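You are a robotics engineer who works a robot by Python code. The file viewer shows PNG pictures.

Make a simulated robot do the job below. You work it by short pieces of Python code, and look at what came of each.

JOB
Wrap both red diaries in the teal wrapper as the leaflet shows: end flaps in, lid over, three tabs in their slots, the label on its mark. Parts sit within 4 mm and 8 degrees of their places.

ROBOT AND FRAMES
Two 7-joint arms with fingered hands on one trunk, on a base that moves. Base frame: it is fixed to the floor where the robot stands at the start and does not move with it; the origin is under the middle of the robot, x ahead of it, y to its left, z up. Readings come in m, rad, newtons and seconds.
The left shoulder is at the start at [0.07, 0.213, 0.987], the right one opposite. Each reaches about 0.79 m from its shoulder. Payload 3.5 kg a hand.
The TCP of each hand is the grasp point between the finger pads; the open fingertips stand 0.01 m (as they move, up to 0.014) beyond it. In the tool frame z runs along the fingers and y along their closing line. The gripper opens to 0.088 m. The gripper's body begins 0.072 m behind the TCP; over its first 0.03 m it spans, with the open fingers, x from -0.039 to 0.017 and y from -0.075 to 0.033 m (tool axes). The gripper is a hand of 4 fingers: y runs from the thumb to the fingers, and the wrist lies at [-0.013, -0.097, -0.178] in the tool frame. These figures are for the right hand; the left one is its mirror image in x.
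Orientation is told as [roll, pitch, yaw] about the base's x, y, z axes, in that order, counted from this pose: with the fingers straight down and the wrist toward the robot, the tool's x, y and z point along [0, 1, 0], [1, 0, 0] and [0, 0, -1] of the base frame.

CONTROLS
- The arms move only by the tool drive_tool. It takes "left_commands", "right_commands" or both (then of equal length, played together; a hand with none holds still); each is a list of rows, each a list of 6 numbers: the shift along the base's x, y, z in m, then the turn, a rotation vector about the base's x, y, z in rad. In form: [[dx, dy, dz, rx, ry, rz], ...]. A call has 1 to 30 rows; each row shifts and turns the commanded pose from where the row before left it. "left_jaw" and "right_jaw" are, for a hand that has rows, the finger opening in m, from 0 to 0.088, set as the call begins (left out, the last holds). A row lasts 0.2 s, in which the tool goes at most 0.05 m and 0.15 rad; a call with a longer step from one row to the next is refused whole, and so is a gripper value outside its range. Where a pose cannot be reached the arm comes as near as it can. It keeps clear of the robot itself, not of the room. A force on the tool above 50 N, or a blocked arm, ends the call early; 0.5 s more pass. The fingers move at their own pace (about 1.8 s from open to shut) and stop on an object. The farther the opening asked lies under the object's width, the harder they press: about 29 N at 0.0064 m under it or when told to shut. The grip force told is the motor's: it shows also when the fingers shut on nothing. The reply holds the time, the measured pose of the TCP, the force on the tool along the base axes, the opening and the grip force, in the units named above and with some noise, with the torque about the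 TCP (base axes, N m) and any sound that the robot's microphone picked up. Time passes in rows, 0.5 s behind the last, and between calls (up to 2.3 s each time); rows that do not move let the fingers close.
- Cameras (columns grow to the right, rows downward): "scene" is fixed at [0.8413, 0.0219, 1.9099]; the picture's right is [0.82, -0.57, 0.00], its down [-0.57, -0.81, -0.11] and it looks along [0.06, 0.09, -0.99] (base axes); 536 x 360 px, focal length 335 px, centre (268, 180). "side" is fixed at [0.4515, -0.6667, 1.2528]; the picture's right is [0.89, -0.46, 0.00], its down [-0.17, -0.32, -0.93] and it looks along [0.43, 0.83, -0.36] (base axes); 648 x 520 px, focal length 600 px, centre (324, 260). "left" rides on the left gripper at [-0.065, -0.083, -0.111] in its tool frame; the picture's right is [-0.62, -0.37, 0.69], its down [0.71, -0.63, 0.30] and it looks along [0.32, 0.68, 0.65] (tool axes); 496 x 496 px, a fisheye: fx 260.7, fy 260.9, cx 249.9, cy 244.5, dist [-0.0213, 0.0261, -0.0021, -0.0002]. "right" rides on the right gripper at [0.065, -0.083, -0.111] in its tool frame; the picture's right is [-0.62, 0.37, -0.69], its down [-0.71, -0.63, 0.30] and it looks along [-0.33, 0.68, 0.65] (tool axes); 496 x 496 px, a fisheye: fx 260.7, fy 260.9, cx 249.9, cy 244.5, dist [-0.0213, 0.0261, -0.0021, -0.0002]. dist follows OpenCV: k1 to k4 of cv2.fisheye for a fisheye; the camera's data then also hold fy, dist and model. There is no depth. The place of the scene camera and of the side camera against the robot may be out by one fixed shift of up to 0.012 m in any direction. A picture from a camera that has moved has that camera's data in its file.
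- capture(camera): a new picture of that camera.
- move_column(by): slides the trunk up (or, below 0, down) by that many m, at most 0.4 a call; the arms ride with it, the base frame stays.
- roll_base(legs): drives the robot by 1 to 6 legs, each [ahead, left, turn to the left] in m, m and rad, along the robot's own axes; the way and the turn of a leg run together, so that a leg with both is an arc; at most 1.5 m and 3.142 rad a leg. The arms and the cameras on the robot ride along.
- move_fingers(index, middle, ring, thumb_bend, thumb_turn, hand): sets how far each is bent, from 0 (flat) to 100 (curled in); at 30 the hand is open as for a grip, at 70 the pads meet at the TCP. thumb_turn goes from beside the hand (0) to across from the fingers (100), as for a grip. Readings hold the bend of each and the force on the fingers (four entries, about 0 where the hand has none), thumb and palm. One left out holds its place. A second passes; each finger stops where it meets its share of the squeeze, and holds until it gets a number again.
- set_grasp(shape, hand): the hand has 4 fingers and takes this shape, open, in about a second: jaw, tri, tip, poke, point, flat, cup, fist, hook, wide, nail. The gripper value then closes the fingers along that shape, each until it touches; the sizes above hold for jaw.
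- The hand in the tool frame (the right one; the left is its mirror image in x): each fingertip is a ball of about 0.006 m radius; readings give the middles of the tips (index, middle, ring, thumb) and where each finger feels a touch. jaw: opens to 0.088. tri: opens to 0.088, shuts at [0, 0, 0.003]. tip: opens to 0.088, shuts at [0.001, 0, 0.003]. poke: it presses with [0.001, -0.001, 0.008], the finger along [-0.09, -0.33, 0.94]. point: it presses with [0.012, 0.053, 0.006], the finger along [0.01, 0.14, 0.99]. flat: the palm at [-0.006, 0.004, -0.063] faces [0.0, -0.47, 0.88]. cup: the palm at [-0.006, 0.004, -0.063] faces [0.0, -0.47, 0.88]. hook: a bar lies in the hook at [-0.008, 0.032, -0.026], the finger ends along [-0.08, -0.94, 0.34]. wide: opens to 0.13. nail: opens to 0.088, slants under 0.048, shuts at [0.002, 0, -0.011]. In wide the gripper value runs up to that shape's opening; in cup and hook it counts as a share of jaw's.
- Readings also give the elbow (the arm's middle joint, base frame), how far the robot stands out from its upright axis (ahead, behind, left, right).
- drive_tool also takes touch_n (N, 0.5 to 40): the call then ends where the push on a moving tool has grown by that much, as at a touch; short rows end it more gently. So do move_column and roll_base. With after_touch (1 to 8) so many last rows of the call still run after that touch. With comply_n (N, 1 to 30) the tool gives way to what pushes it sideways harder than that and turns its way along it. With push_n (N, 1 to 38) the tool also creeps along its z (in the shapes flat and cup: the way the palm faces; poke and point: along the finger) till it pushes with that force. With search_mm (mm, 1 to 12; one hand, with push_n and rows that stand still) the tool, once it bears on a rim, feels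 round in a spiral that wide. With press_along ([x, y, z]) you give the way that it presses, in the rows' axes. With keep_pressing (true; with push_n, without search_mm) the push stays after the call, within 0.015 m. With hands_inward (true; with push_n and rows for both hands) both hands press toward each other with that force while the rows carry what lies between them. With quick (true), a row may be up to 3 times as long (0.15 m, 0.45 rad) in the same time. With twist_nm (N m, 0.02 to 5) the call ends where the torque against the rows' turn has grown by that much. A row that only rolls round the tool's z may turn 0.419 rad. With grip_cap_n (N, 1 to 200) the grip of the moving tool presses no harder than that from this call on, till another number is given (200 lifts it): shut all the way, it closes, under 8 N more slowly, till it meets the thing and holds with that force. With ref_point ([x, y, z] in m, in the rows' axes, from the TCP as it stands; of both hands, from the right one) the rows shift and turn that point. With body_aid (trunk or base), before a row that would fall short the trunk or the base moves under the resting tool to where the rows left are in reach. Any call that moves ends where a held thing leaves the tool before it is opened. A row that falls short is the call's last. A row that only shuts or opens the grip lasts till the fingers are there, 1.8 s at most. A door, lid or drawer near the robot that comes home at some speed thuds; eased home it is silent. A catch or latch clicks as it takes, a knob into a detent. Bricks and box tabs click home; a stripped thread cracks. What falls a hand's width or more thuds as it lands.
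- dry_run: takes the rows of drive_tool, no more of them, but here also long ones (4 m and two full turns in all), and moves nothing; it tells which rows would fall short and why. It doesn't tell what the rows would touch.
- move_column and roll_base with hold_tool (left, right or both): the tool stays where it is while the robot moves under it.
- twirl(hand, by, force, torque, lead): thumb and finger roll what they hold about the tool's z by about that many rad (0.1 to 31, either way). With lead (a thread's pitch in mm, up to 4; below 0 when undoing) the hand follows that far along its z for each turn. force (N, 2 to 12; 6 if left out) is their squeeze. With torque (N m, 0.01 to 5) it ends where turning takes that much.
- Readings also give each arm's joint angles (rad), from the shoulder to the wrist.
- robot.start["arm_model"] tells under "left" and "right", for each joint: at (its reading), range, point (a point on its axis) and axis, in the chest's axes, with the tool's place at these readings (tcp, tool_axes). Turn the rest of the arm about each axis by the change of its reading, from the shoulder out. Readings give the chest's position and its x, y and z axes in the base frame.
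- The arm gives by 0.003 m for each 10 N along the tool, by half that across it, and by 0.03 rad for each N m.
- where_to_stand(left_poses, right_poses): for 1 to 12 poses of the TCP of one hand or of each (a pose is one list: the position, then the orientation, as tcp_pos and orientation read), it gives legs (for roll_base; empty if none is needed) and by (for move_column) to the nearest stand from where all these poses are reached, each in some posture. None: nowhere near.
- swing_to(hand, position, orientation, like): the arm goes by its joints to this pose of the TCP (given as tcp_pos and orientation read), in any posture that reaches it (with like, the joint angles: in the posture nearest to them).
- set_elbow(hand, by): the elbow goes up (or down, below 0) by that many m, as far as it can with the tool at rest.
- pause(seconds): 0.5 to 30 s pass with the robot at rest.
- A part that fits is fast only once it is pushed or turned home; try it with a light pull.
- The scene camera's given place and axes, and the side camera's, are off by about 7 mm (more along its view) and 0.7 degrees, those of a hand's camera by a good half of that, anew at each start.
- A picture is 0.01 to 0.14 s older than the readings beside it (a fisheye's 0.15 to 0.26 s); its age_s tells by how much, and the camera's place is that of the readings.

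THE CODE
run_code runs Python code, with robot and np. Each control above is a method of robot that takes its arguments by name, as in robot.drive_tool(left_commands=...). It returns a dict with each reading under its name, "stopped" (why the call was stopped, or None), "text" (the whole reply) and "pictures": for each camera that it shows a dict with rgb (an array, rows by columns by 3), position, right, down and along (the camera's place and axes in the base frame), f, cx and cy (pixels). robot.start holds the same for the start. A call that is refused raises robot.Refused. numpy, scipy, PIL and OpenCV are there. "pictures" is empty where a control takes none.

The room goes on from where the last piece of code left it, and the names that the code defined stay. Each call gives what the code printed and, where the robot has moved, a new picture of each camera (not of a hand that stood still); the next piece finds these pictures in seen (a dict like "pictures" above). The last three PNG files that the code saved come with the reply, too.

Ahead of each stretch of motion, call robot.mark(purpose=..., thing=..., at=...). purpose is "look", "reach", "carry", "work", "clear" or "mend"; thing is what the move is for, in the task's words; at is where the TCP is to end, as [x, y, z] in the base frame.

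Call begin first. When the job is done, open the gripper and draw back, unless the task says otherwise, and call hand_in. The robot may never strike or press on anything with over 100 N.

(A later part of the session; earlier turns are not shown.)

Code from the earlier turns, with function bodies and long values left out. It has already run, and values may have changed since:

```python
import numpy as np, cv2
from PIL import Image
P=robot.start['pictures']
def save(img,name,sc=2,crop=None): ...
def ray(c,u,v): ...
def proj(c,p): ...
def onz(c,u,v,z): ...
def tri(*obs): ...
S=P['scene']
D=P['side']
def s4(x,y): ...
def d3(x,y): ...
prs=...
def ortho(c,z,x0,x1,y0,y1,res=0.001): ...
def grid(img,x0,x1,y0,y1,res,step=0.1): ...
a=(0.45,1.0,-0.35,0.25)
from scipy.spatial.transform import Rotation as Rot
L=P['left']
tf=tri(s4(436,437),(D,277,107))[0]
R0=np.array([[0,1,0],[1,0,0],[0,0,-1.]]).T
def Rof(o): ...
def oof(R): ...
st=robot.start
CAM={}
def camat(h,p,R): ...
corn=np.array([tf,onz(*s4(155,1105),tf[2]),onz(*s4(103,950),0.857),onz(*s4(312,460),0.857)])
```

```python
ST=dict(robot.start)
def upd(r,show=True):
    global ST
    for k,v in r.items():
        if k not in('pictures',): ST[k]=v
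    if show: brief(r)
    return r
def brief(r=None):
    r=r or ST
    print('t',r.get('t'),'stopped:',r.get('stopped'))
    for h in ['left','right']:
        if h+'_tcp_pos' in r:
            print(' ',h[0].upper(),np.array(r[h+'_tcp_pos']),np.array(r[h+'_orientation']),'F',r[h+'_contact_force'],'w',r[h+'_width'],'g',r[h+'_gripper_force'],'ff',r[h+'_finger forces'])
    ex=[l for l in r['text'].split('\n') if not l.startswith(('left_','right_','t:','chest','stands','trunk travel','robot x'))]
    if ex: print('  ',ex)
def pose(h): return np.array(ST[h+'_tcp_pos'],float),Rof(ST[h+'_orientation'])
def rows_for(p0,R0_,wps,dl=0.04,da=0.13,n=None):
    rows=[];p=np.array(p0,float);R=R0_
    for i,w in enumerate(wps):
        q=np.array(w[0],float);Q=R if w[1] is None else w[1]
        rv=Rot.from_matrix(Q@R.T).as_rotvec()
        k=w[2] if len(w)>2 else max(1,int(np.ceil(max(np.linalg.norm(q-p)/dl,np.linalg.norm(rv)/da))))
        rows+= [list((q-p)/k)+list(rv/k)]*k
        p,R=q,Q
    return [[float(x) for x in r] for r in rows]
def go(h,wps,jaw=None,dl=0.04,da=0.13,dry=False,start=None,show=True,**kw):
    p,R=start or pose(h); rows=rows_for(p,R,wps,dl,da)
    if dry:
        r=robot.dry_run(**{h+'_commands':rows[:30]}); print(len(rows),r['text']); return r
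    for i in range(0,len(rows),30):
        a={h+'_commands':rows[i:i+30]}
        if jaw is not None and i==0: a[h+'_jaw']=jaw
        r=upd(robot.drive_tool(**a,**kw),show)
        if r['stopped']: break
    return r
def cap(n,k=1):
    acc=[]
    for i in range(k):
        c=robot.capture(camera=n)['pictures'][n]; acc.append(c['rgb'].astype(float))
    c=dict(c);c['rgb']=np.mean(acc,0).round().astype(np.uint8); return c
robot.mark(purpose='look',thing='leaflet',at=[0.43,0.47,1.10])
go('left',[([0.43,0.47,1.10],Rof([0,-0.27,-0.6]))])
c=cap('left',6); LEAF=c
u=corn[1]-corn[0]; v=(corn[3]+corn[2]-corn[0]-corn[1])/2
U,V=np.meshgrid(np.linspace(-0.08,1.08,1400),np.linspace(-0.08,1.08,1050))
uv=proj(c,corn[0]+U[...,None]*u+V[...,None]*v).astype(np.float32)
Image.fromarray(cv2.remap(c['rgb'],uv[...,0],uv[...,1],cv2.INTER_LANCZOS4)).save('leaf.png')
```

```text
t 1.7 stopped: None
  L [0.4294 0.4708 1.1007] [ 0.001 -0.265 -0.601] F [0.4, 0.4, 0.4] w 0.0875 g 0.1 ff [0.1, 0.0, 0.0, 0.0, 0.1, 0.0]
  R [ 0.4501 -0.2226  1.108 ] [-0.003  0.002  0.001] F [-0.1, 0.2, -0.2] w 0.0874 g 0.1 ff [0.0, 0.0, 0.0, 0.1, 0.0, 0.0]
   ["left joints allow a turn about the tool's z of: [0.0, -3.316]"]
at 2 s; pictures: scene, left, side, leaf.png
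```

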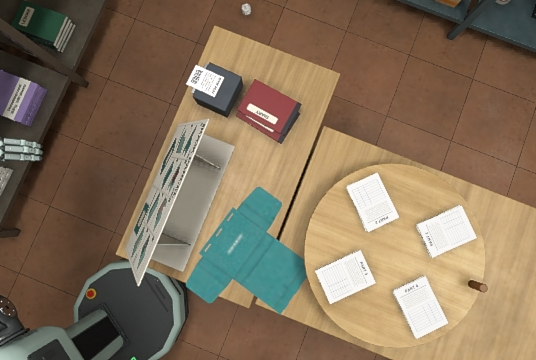

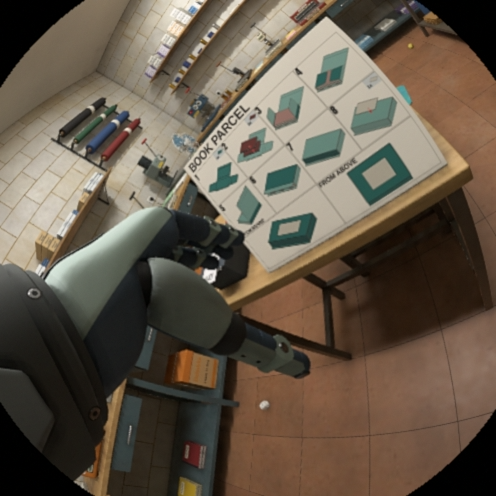

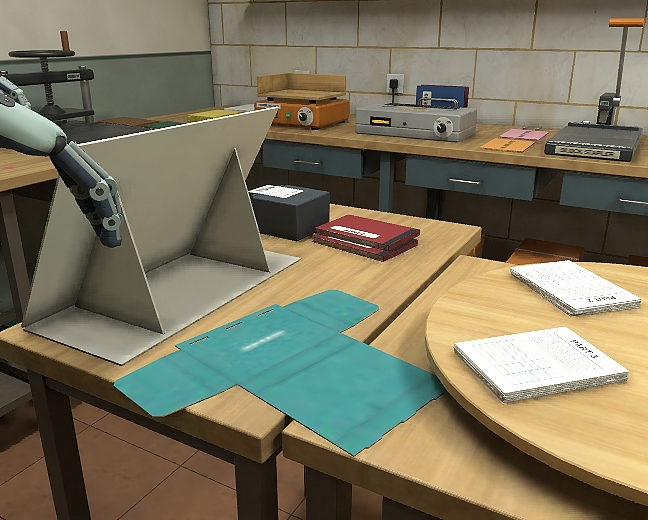

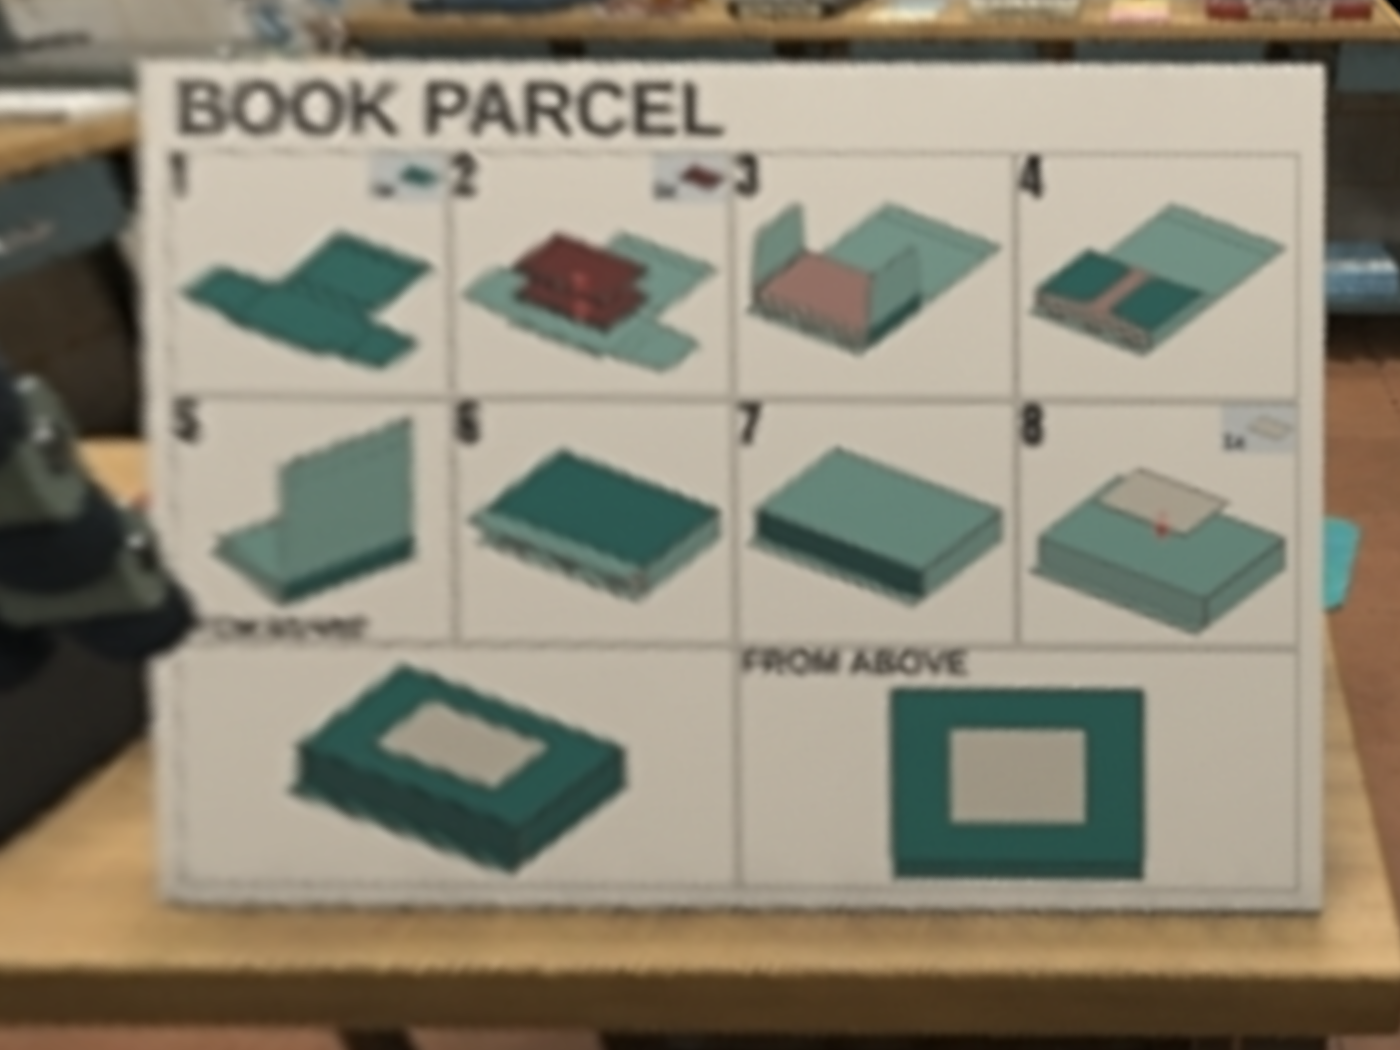

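```python
S=cap('scene',12);D=cap('side',12);RC0=cap('right',8)
S0,D0=S,D
save(D['rgb'],'a.png',7,(240,170,430,275))
save(S['rgb'],'b.png',9,(180,55,310,150))
save(D['rgb'],'c.png',6,(0,80,160,260))
AM=robot.start['arm_model']
def fk(h,q):
    m=AM[h];R=np.eye(3);t=np.zeros(3);pts=[];axs=[]
    for i in range(7):
        p=np.array(m['point'][i]);a=np.array(m['axis'][i]);a=a/np.linalg.norm(a)
        pts.append(R@p+t);axs.append(R@a)
        th=q[i]-m['at'][i];K=np.array([[0,-a[2],a[1]],[a[2],0,-a[0]],[-a[1],a[0],0]])
        Ri=np.eye(3)+np.sin(th)*K+(1-np.cos(th))*K@K
        t=R@(p-Ri@p)+t;R=R@Ri
    return R@np.array(m['tcp'])+t,R@np.array(m['tool_axes']).T,np.array(pts),np.array(axs)
def chest(x,y,hd,z): return np.array([x,y,z]),Rot.from_euler('z',hd).as_matrix()
def ik(h,p,R,ch,q0,it=80,mid=0.0):
    c,C=ch;p=C.T@(np.array(p)-c);R=C.T@R;q=np.array(q0,float);rg=np.array(AM[h]['range'])
    lo=rg[:,0]+0.04;hi=rg[:,1]-0.04
    for k in range(it):
        t,T,pts,axs=fk(h,q);e=np.r_[p-t,0.3*Rot.from_matrix(R@T.T).as_rotvec()]
        if np.linalg.norm(e)<2e-4 and (mid==0 or k>25): break
        J=np.vstack([np.cross(axs,t-pts).T,0.3*axs.T])
        act=np.ones(7,bool)
        for _ in range(3):
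            Ja=J*act;Ji=Ja.T@np.linalg.inv(Ja@Ja.T+2e-4*np.eye(6));dq=Ji@e
            if mid and k<it-15:
                x=(q-rg.mean(1))/(rg[:,1]-rg[:,0])*2
                dq+=(np.eye(7)-Ji@Ja)@(-mid*x**3*act)
            bad=((q<=lo+1e-6)&(dq<0))|((q>=hi-1e-6)&(dq>0))
            if not (bad&act).any(): break
            act&=~bad
        dq*=min(1,0.3/max(1e-9,np.abs(dq).max()));q=np.clip(q+dq,lo,hi)
    t,T,pts,axs=fk(h,q);e=np.r_[p-t,0.3*Rot.from_matrix(R@T.T).as_rotvec()]
    return q,np.linalg.norm(e),pts@C.T+c
t,T,pts,_=fk('left',ST['left_joint angles']);print(t+ST['chest position'],ST['left_tcp_pos'],pts[3]+ST['chest position'],ST['left_elbow'])
for q in [np.zeros(7),]:
    print(fk('right',q))
TH=np.radians(33.3);O=np.array([0.634,-0.173]);A_=np.array([np.cos(TH),np.sin(TH)]);B_=np.array([-np.sin(TH),np.cos(TH)])
def ab(a,b,z=None):
    p=O+a*A_+b*B_
    return p if z is None else np.r_[p,z]
def toab(p): return np.array([(np.array(p)[:2]-O)@A_,(np.array(p)[:2]-O)@B_])
print(robot.where_to_stand(right_poses=[[1.047,0.29,0.865,0,0,0.45],[0.705,0.005,0.87,0,0,1.885]])['text'])
print(robot.where_to_stand(right_poses=[[1.047,0.29,0.865,0,0,0.45]])['text'])
```

```text
[0.4284 0.4692 1.1029] [0.4294, 0.4708, 1.1007] [0.1322 0.4138 1.1965] [0.133, 0.4109, 1.1981]
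(array([ 0.04  , -0.2005, -0.7892]), array([[-0.0001,  0.7999, -0.6002],
       [ 1.    ,  0.0004,  0.0004],
       [ 0.0006, -0.6002, -0.7999]]), array([[ 0.068 , -0.146 ,  0.0002],
       [ 0.068 , -0.2135,  0.0001],
       [ 0.0682, -0.2135, -0.0884],
       [ 0.0397, -0.2134, -0.295 ],
       [ 0.0691, -0.2132, -0.5165],
       [ 0.0692, -0.2132, -0.5888],
       [ 0.0694, -0.2132, -0.6438]]), array([[ 0.    , -1.    , -0.0006],
       [-1.    , -0.    , -0.0021],
       [ 0.002 ,  0.0006, -1.    ],
       [ 0.    ,  1.    ,  0.0005],
       [-1.    , -0.    , -0.002 ],
       [ 0.    , -1.    , -0.0005],
       [ 0.0021,  0.0005, -1.    ]]))
legs: [[0.45, 0.525, 0.0]]
by: 0.0
legs: [[0.45, 0.525, 0.0]]
by: 0.0
at 2 s; pictures: scene, side, a.png, b.png, c.png
```

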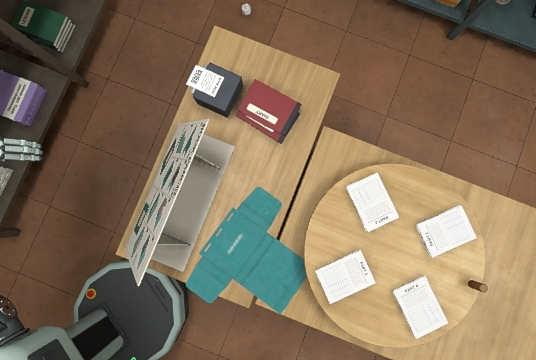

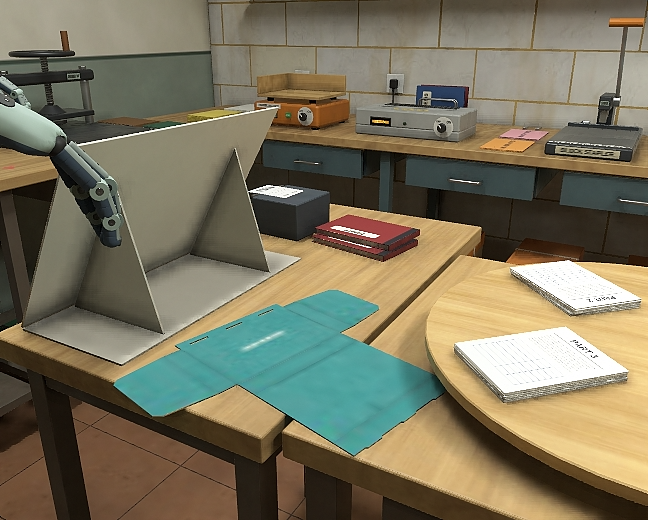

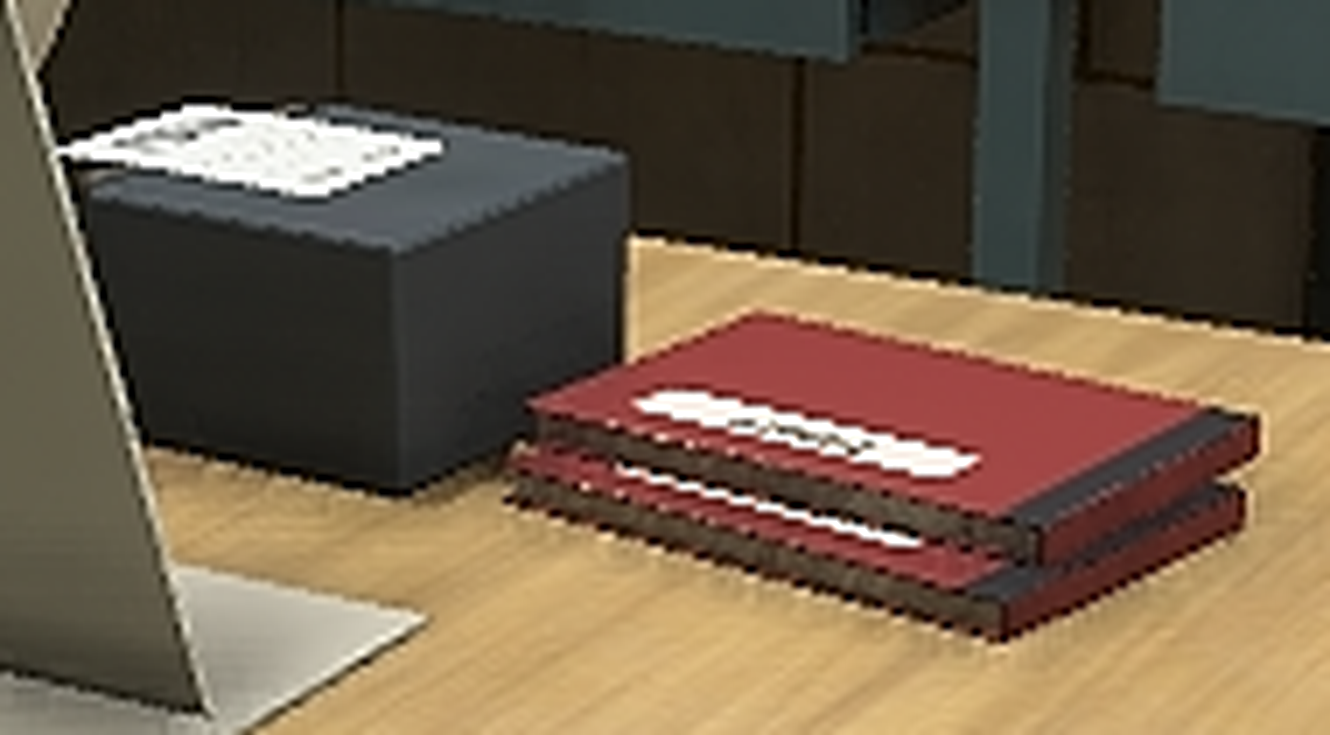

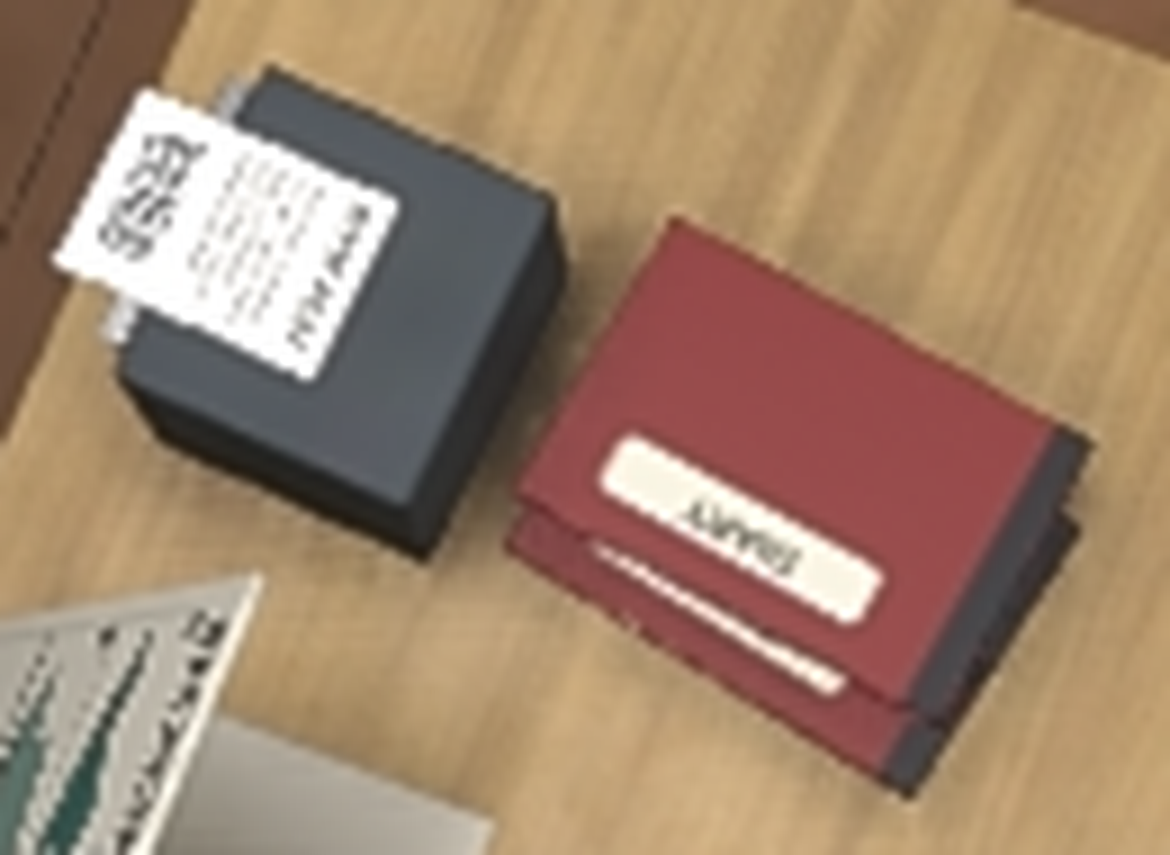

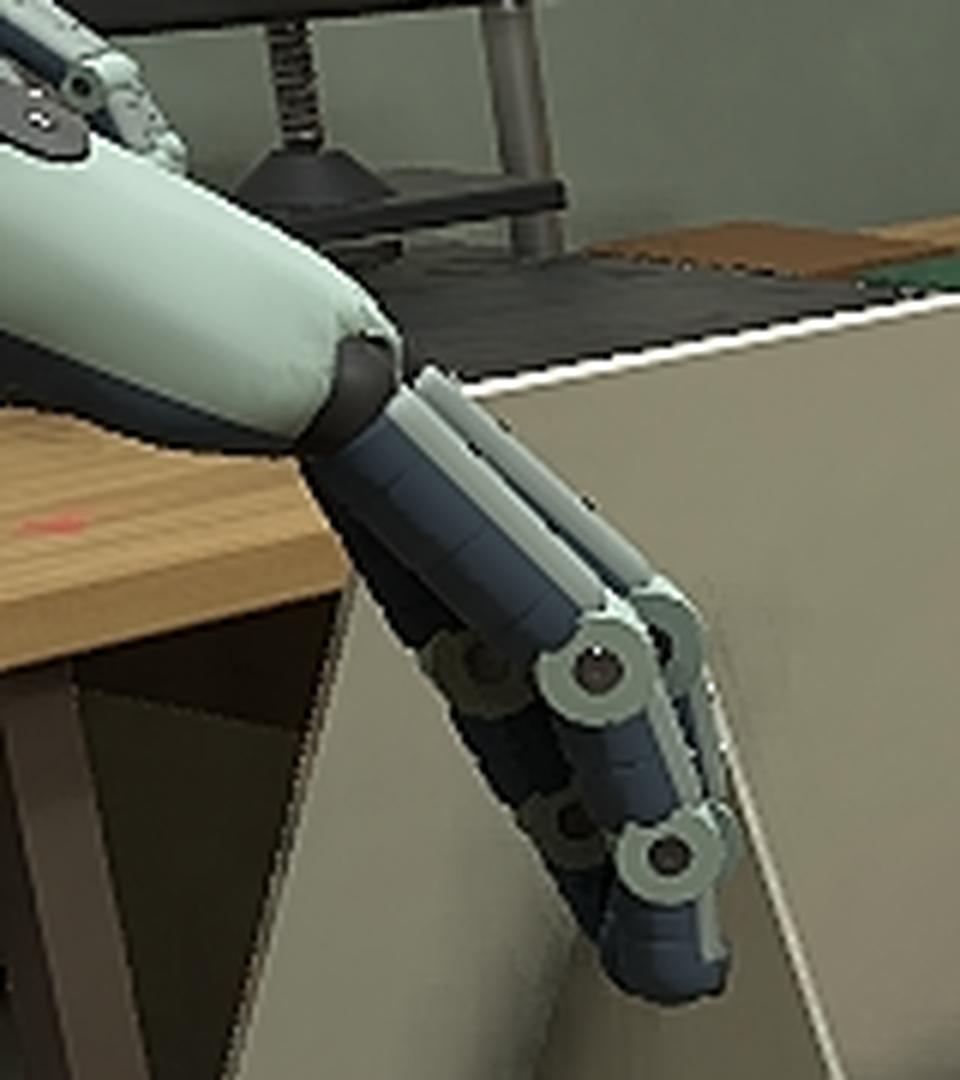

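```python
def d7(x,y): return (D,240+x/7-0.5,170+y/7-0.5)
def s9(x,y): return (S,180+x/9-0.5,55+y/9-0.5)
up={'NL':((516,495),(524,405)),'FL':((675,214),(758,310)),'FR':((1098,443),(1258,418)),'NR':((945,722),(1040,524))}
U_={}
for k,(a,b) in up.items():
    U_[k]=onz(*s9(*a),0.882);print(k,tri(s9(*a),d7(*b)),U_[k],onz(*d7(*b),0.882))
print([np.linalg.norm(U_[a]-U_[b]) for a,b in [('NL','FL'),('FL','FR'),('FR','NR'),('NR','NL')]])
for k,(a,b) in {'NL':((503,540),(505,459)),'NR':((912,795),(1003,599)),'FR':((1080,528),(1246,489))}.items(): print('low',k,tri(s9(*a),d7(*b)),onz(*s9(*a),0.8685))
for z in [0.05,0.15,0.25,0.35]:
    print(z,[onz(S,x/2.2,y/2.2,z)[:2].round(3).tolist() for x,y in [(162,690),(190,605),(270,575),(370,590),(413,650),(400,720),(330,785)]])
a=(-0.5,0.6,-0.5,0.6)
Image.fromarray(grid(ortho(S,0.2,*a,0.001),*a,0.001)).save('o1.png')
a=(-0.1,1.2,-0.8,0.6)
Image.fromarray(grid(ortho(RC0,0.0,*a,0.00125),*a,0.00125)).save('o2.png')
```

```text
NL (array([0.9569, 0.3496, 0.8822]), [0.0047, 0.0047]) [0.9528 0.3519 0.882 ] [0.9609 0.3472 0.882 ]
FL (array([1.0619, 0.4014, 0.8815]), [0.0055, 0.0055]) [1.0571 0.404  0.882 ] [1.0658 0.3971 0.882 ]
FR (array([1.1361, 0.2471, 0.8803]), [0.0055, 0.0055]) [1.131  0.2497 0.882 ] [1.1384 0.241  0.882 ]
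NR (array([1.0321, 0.197 , 0.8819]), [0.0037, 0.0037]) [1.0289 0.199  0.882 ] [1.0353 0.1953 0.882 ]
[np.float64(0.11655559507183114), np.float64(0.17105760693226987), np.float64(0.11394555864394557), np.float64(0.17080621822958655)]
low NL (array([0.946 , 0.3421, 0.87  ]), [0.0056, 0.0056]) [0.9412 0.3453 0.8685]
low NR (array([1.0109, 0.1838, 0.8691]), [0.0051, 0.0051]) [1.0067 0.1866 0.8685]
low FR (array([1.1171, 0.2274, 0.8682]), [0.0067, 0.0067]) [1.1114 0.2311 0.8685]
0.05 [[-0.311, 0.194], [-0.148, 0.327], [0.052, 0.275], [0.235, 0.102], [0.242, -0.079], [0.125, -0.198], [-0.096, -0.226]]
0.15 [[-0.249, 0.185], [-0.095, 0.311], [0.095, 0.261], [0.267, 0.098], [0.274, -0.073], [0.163, -0.186], [-0.045, -0.213]]
0.25 [[-0.187, 0.176], [-0.042, 0.294], [0.137, 0.248], [0.3, 0.094], [0.306, -0.068], [0.202, -0.174], [0.005, -0.199]]
0.35 [[-0.125, 0.166], [0.011, 0.278], [0.179, 0.234], [0.333, 0.089], [0.339, -0.062], [0.24, -0.162], [0.055, -0.186]]
at 2 s; pictures: o1.png, o2.png
```

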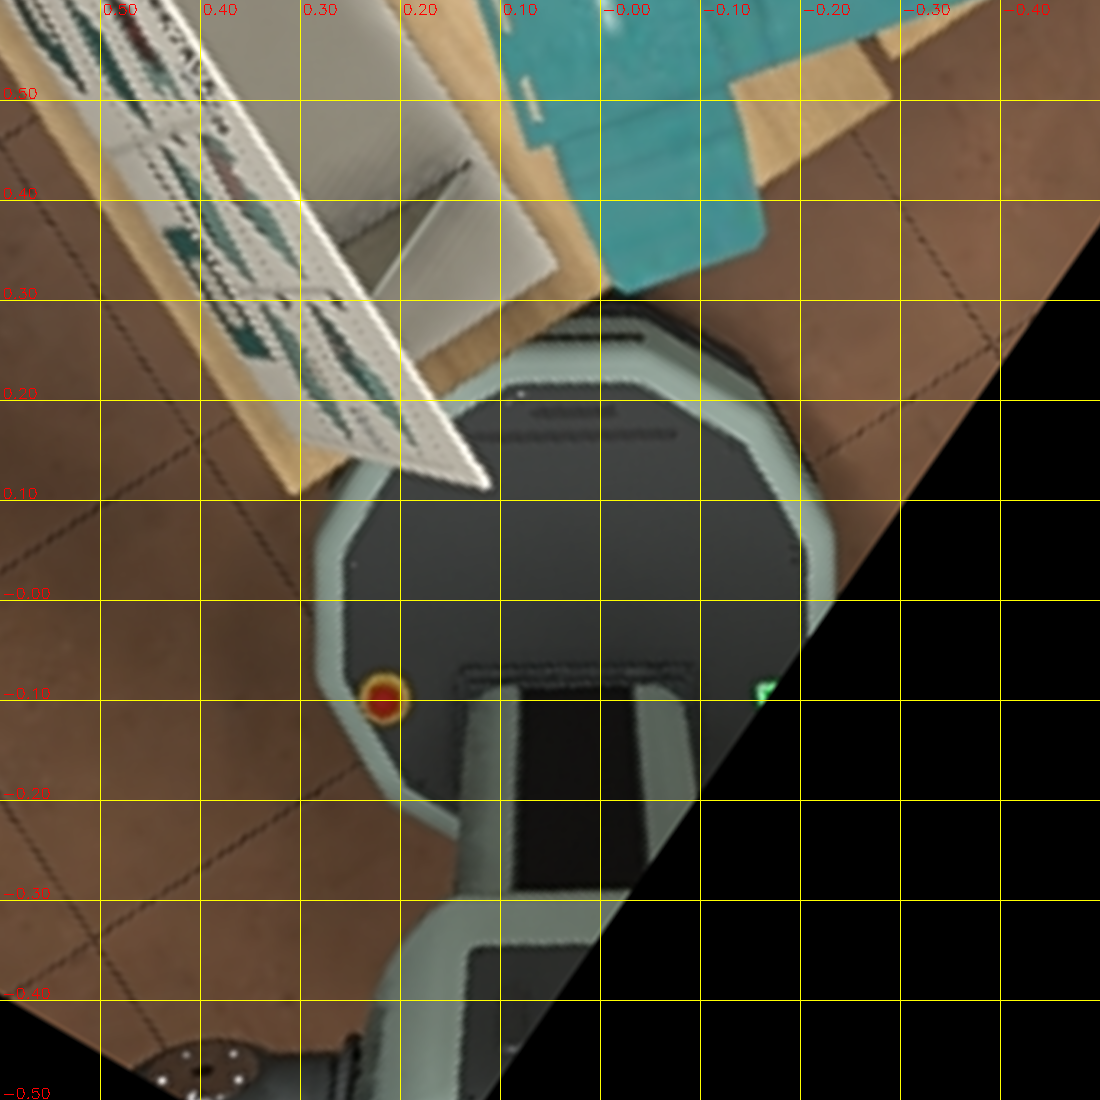

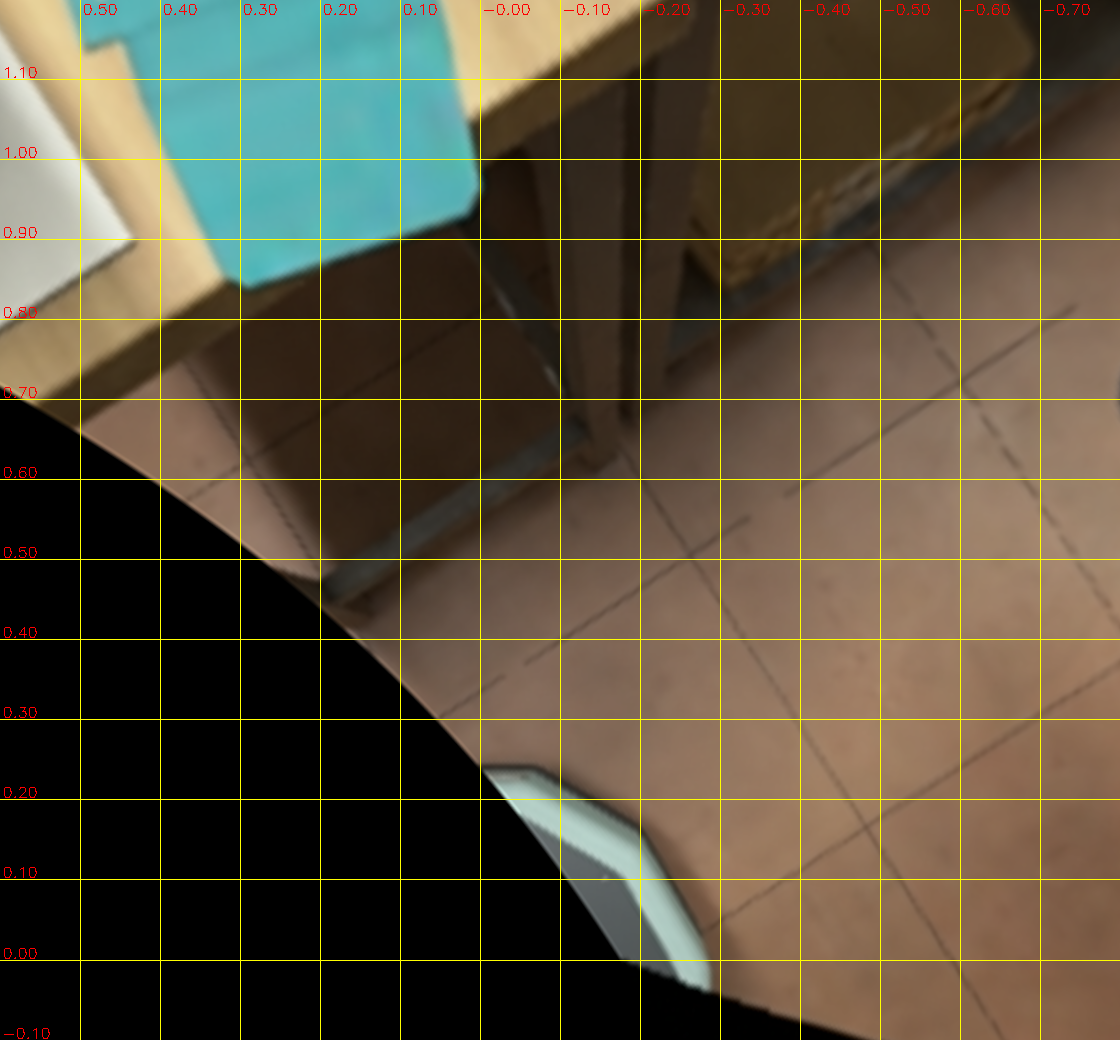

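```python
rng=np.random.default_rng(0)
def best_ik(h,p,R,ch,seeds=8,q0=None):
    rg=np.array(AM[h]['range']);out=[]
    ss=[q0 if q0 is not None else ST[h+'_joint angles']]+[rng.uniform(rg[:,0]*0.6+0.4*rg.mean(1),rg[:,1]*0.6+0.4*rg.mean(1)) for _ in range(seeds)]
    for s in ss:
        q,e,pts=ik(h,p,R,ch,s,60,0.15)
        m=np.min(np.minimum(q-rg[:,0],rg[:,1]-q))
        out.append((e,m,q,pts))
    return out
pick=([1.042,0.292,0.868],Rof([0,0,0.465]));place=([0.700,0.0,0.868],Rof([0,0,1.885]))
for hd,b in [(1.3,0.2),(1.5,0.15),(1.5,0.3),(1.7,0.15),(1.9,0.1)]:
    xy=ab(-0.285,b)
    print('hd',hd,'b',b,xy)
    for nm,tg,zs in [('pick',pick,[1.08,1.15]),('place',place,[1.15,1.26])]:
        for z in zs:
            o=best_ik('right',*tg,chest(*xy,hd,z),3)
            ok=[x for x in o if x[0]<1e-3]
            if not ok: print('  ',nm,z,'no',round(min(x[0] for x in o),3));continue
            for x in [ok[0],max(ok,key=lambda x:x[1])]:
                print('  ',nm,z,'marg %.2f'%x[1],x[2].round(2),'elbow',toab(x[3][3]).round(2),x[3][3][2].round(2),'sh',toab(x[3][1]).round(2))
```

```text
hd 1.3 b 0.2 [ 0.286  -0.1623]
   pick 1.08 no 0.006
   pick 1.15 no 0.015
   place 1.15 marg 0.10 [ 1.62  2.12  1.31  2.41  0.83 -0.04 -1.92] elbow [-0.02 -0.2 ] 1.14 sh [-0.09  0.08]
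   place 1.15 marg 0.11 [ 2.36  0.58 -1.07  2.4  -1.08 -0.02 -1.77] elbow [0.16 0.06] 1.31 sh [-0.09  0.08]
   place 1.26 marg 0.34 [ 1.75  1.98  0.71  2.18  0.44  0.08 -2.21] elbow [ 0.02 -0.19] 1.22 sh [-0.09  0.08]
   place 1.26 marg 0.34 [ 1.75  1.98  0.71  2.18  0.44  0.08 -2.21] elbow [ 0.02 -0.19] 1.22 sh [-0.09  0.08]
hd 1.5 b 0.15 [ 0.3134 -0.2041]
   pick 1.08 marg 0.43 [ 1.81  0.75  0.07  0.46  0.45 -0.57 -0.15] elbow [0.22 0.13] 1.1 sh [-0.07  0.07]
   pick 1.08 marg 0.51 [ 1.85  0.73 -0.11  0.54  0.3  -0.59  0.03] elbow [0.22 0.13] 1.11 sh [-0.07  0.07]
   pick 1.15 marg 0.35 [ 1.59  0.73 -0.11  0.39  0.12 -0.58  0.24] elbow [0.22 0.13] 1.13 sh [-0.07  0.07]
   pick 1.15 marg 0.37 [ 1.59  0.72 -0.28  0.4  -0.04 -0.58  0.43] elbow [0.22 0.13] 1.13 sh [-0.07  0.07]
   place 1.15 no 0.003
   place 1.26 marg 0.27 [ 1.59  2.13  0.75  2.24  0.31  0.14 -2.19] elbow [ 0.05 -0.19] 1.24 sh [-0.07  0.07]
   place 1.26 marg 0.29 [ 2.16  1.09 -0.8   2.22 -0.92  0.21 -1.91] elbow [ 0.21 -0.  ] 1.31 sh [-0.07  0.07]
hd 1.5 b 0.3 [ 0.2311 -0.0787]
   pick 1.08 marg 0.44 [ 1.94  1.07  0.26  0.48  0.55 -0.49 -0.62] elbow [0.22 0.19] 1.11 sh [-0.07  0.22]
   pick 1.08 marg 0.53 [ 1.93  0.92 -0.73  0.57 -0.4  -0.51  0.46] elbow [0.22 0.2 ] 1.12 sh [-0.07  0.22]
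   pick 1.15 marg 0.42 [ 1.66  1.06  0.2   0.45  0.25 -0.49 -0.3 ] elbow [0.22 0.19] 1.14 sh [-0.07  0.22]
   pick 1.15 marg 0.44 [ 1.67  0.99 -0.31  0.47 -0.18 -0.49  0.24] elbow [0.22 0.2 ] 1.14 sh [-0.07  0.22]
   place 1.15 marg 0.11 [ 0.66  2.45  1.19  2.2  -0.13 -0.49 -2.15] elbow [ 0.01 -0.01] 1.31 sh [-0.07  0.22]
   place 1.15 marg 0.26 [ 0.19  2.31  1.19  2.19 -0.67 -0.45 -2.04] elbow [0.09 0.05] 1.32 sh [-0.07  0.22]
   place 1.26 marg 0.29 [ 1.2   2.28  0.82  1.99  0.09 -0.35 -2.37] elbow [ 0.01 -0.06] 1.3 sh [-0.07  0.22]
   place 1.26 marg 0.54 [ 0.59  1.98  0.91  1.98 -0.56 -0.31 -2.14] elbow [0.11 0.  ] 1.33 sh [-0.07  0.22]
hd 1.7 b 0.15 [ 0.3134 -0.2041]
   pick 1.08 marg 0.54 [ 2.04  1.12  0.32  0.57  0.75 -0.3  -0.61] elbow [0.23 0.12] 1.12 sh [-0.06  0.12]
   pick 1.08 marg 0.70 [ 2.17  1.02 -0.19  0.73  0.44 -0.42 -0.21] elbow [0.23 0.13] 1.14 sh [-0.06  0.12]
   pick 1.15 marg 0.54 [ 1.78  1.11  0.32  0.57  0.52 -0.32 -0.38] elbow [0.23 0.13] 1.15 sh [-0.06  0.12]
   pick 1.15 marg 0.61 [ 1.73  0.88 -0.75  0.64 -0.37 -0.37  0.73] elbow [0.23 0.17] 1.16 sh [-0.06  0.12]
   place 1.15 marg 0.05 [ 0.6   2.44  1.22  2.47 -0.23 -0.12 -2.  ] elbow [ 0.07 -0.09] 1.31 sh [-0.06  0.12]
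   place 1.15 marg 0.05 [ 2.48  0.92 -1.63  2.46 -1.32 -0.09 -1.96] elbow [0.2  0.09] 1.27 sh [-0.06  0.12]
   place 1.26 marg 0.29 [ 1.21  2.22  0.73  2.23 -0.08  0.02 -2.2 ] elbow [ 0.09 -0.13] 1.3 sh [-0.06  0.12]
   place 1.26 marg 0.29 [ 1.21  2.22  0.73  2.23 -0.08  0.02 -2.2 ] elbow [ 0.09 -0.13] 1.3 sh [-0.06  0.12]
hd 1.9 b 0.1 [ 0.3409 -0.2459]
   pick 1.08 marg 0.44 [ 2.18  1.31  0.39  0.47  0.88 -0.18 -0.81] elbow [0.23 0.12] 1.11 sh [-0.06  0.11]
   pick 1.08 marg 0.77 [ 2.2   1.01 -0.96  0.81 -0.21 -0.46  0.49] elbow [0.22 0.16] 1.15 sh [-0.06  0.11]
   pick 1.15 marg 0.67 [ 2.02  1.17 -0.43  0.71  0.14 -0.4   0.13] elbow [0.23 0.15] 1.17 sh [-0.06  0.11]
   pick 1.15 marg 0.67 [ 2.02  1.17 -0.43  0.71  0.14 -0.4   0.13] elbow [0.23 0.15] 1.17 sh [-0.06  0.11]
   place 1.15 marg 0.04 [ 2.55  1.05 -1.84  2.47 -1.43 -0.07 -1.96] elbow [0.22 0.11] 1.26 sh [-0.06  0.11]
   place 1.15 marg 0.04 [ 2.55  1.05 -1.84  2.47 -1.43 -0.07 -1.96] elbow [0.22 0.11] 1.26 sh [-0.06  0.11]
   place 1.26 marg 0.28 [ 1.08  2.21  0.6   2.23 -0.38  0.05 -2.13] elbow [ 0.14 -0.1 ] 1.32 sh [-0.06  0.11]
   place 1.26 marg 0.29 [ 0.79  2.    0.64  2.22 -0.7   0.08 -2.07] elbow [ 0.18 -0.05] 1.32 sh [-0.06  0.11]
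at 2 s; pictures: none, as the robot has not moved
```

```python
save(RC0['rgb'],'a.png',5,(0,0,260,300))
save(LEAF['rgb'],'b.png',4,(170,0,496,380))
save(P['left']['rgb'],'c.png',4,(180,0,496,280))
```

```text
at 2 s; pictures: a.png, b.png, c.png
```

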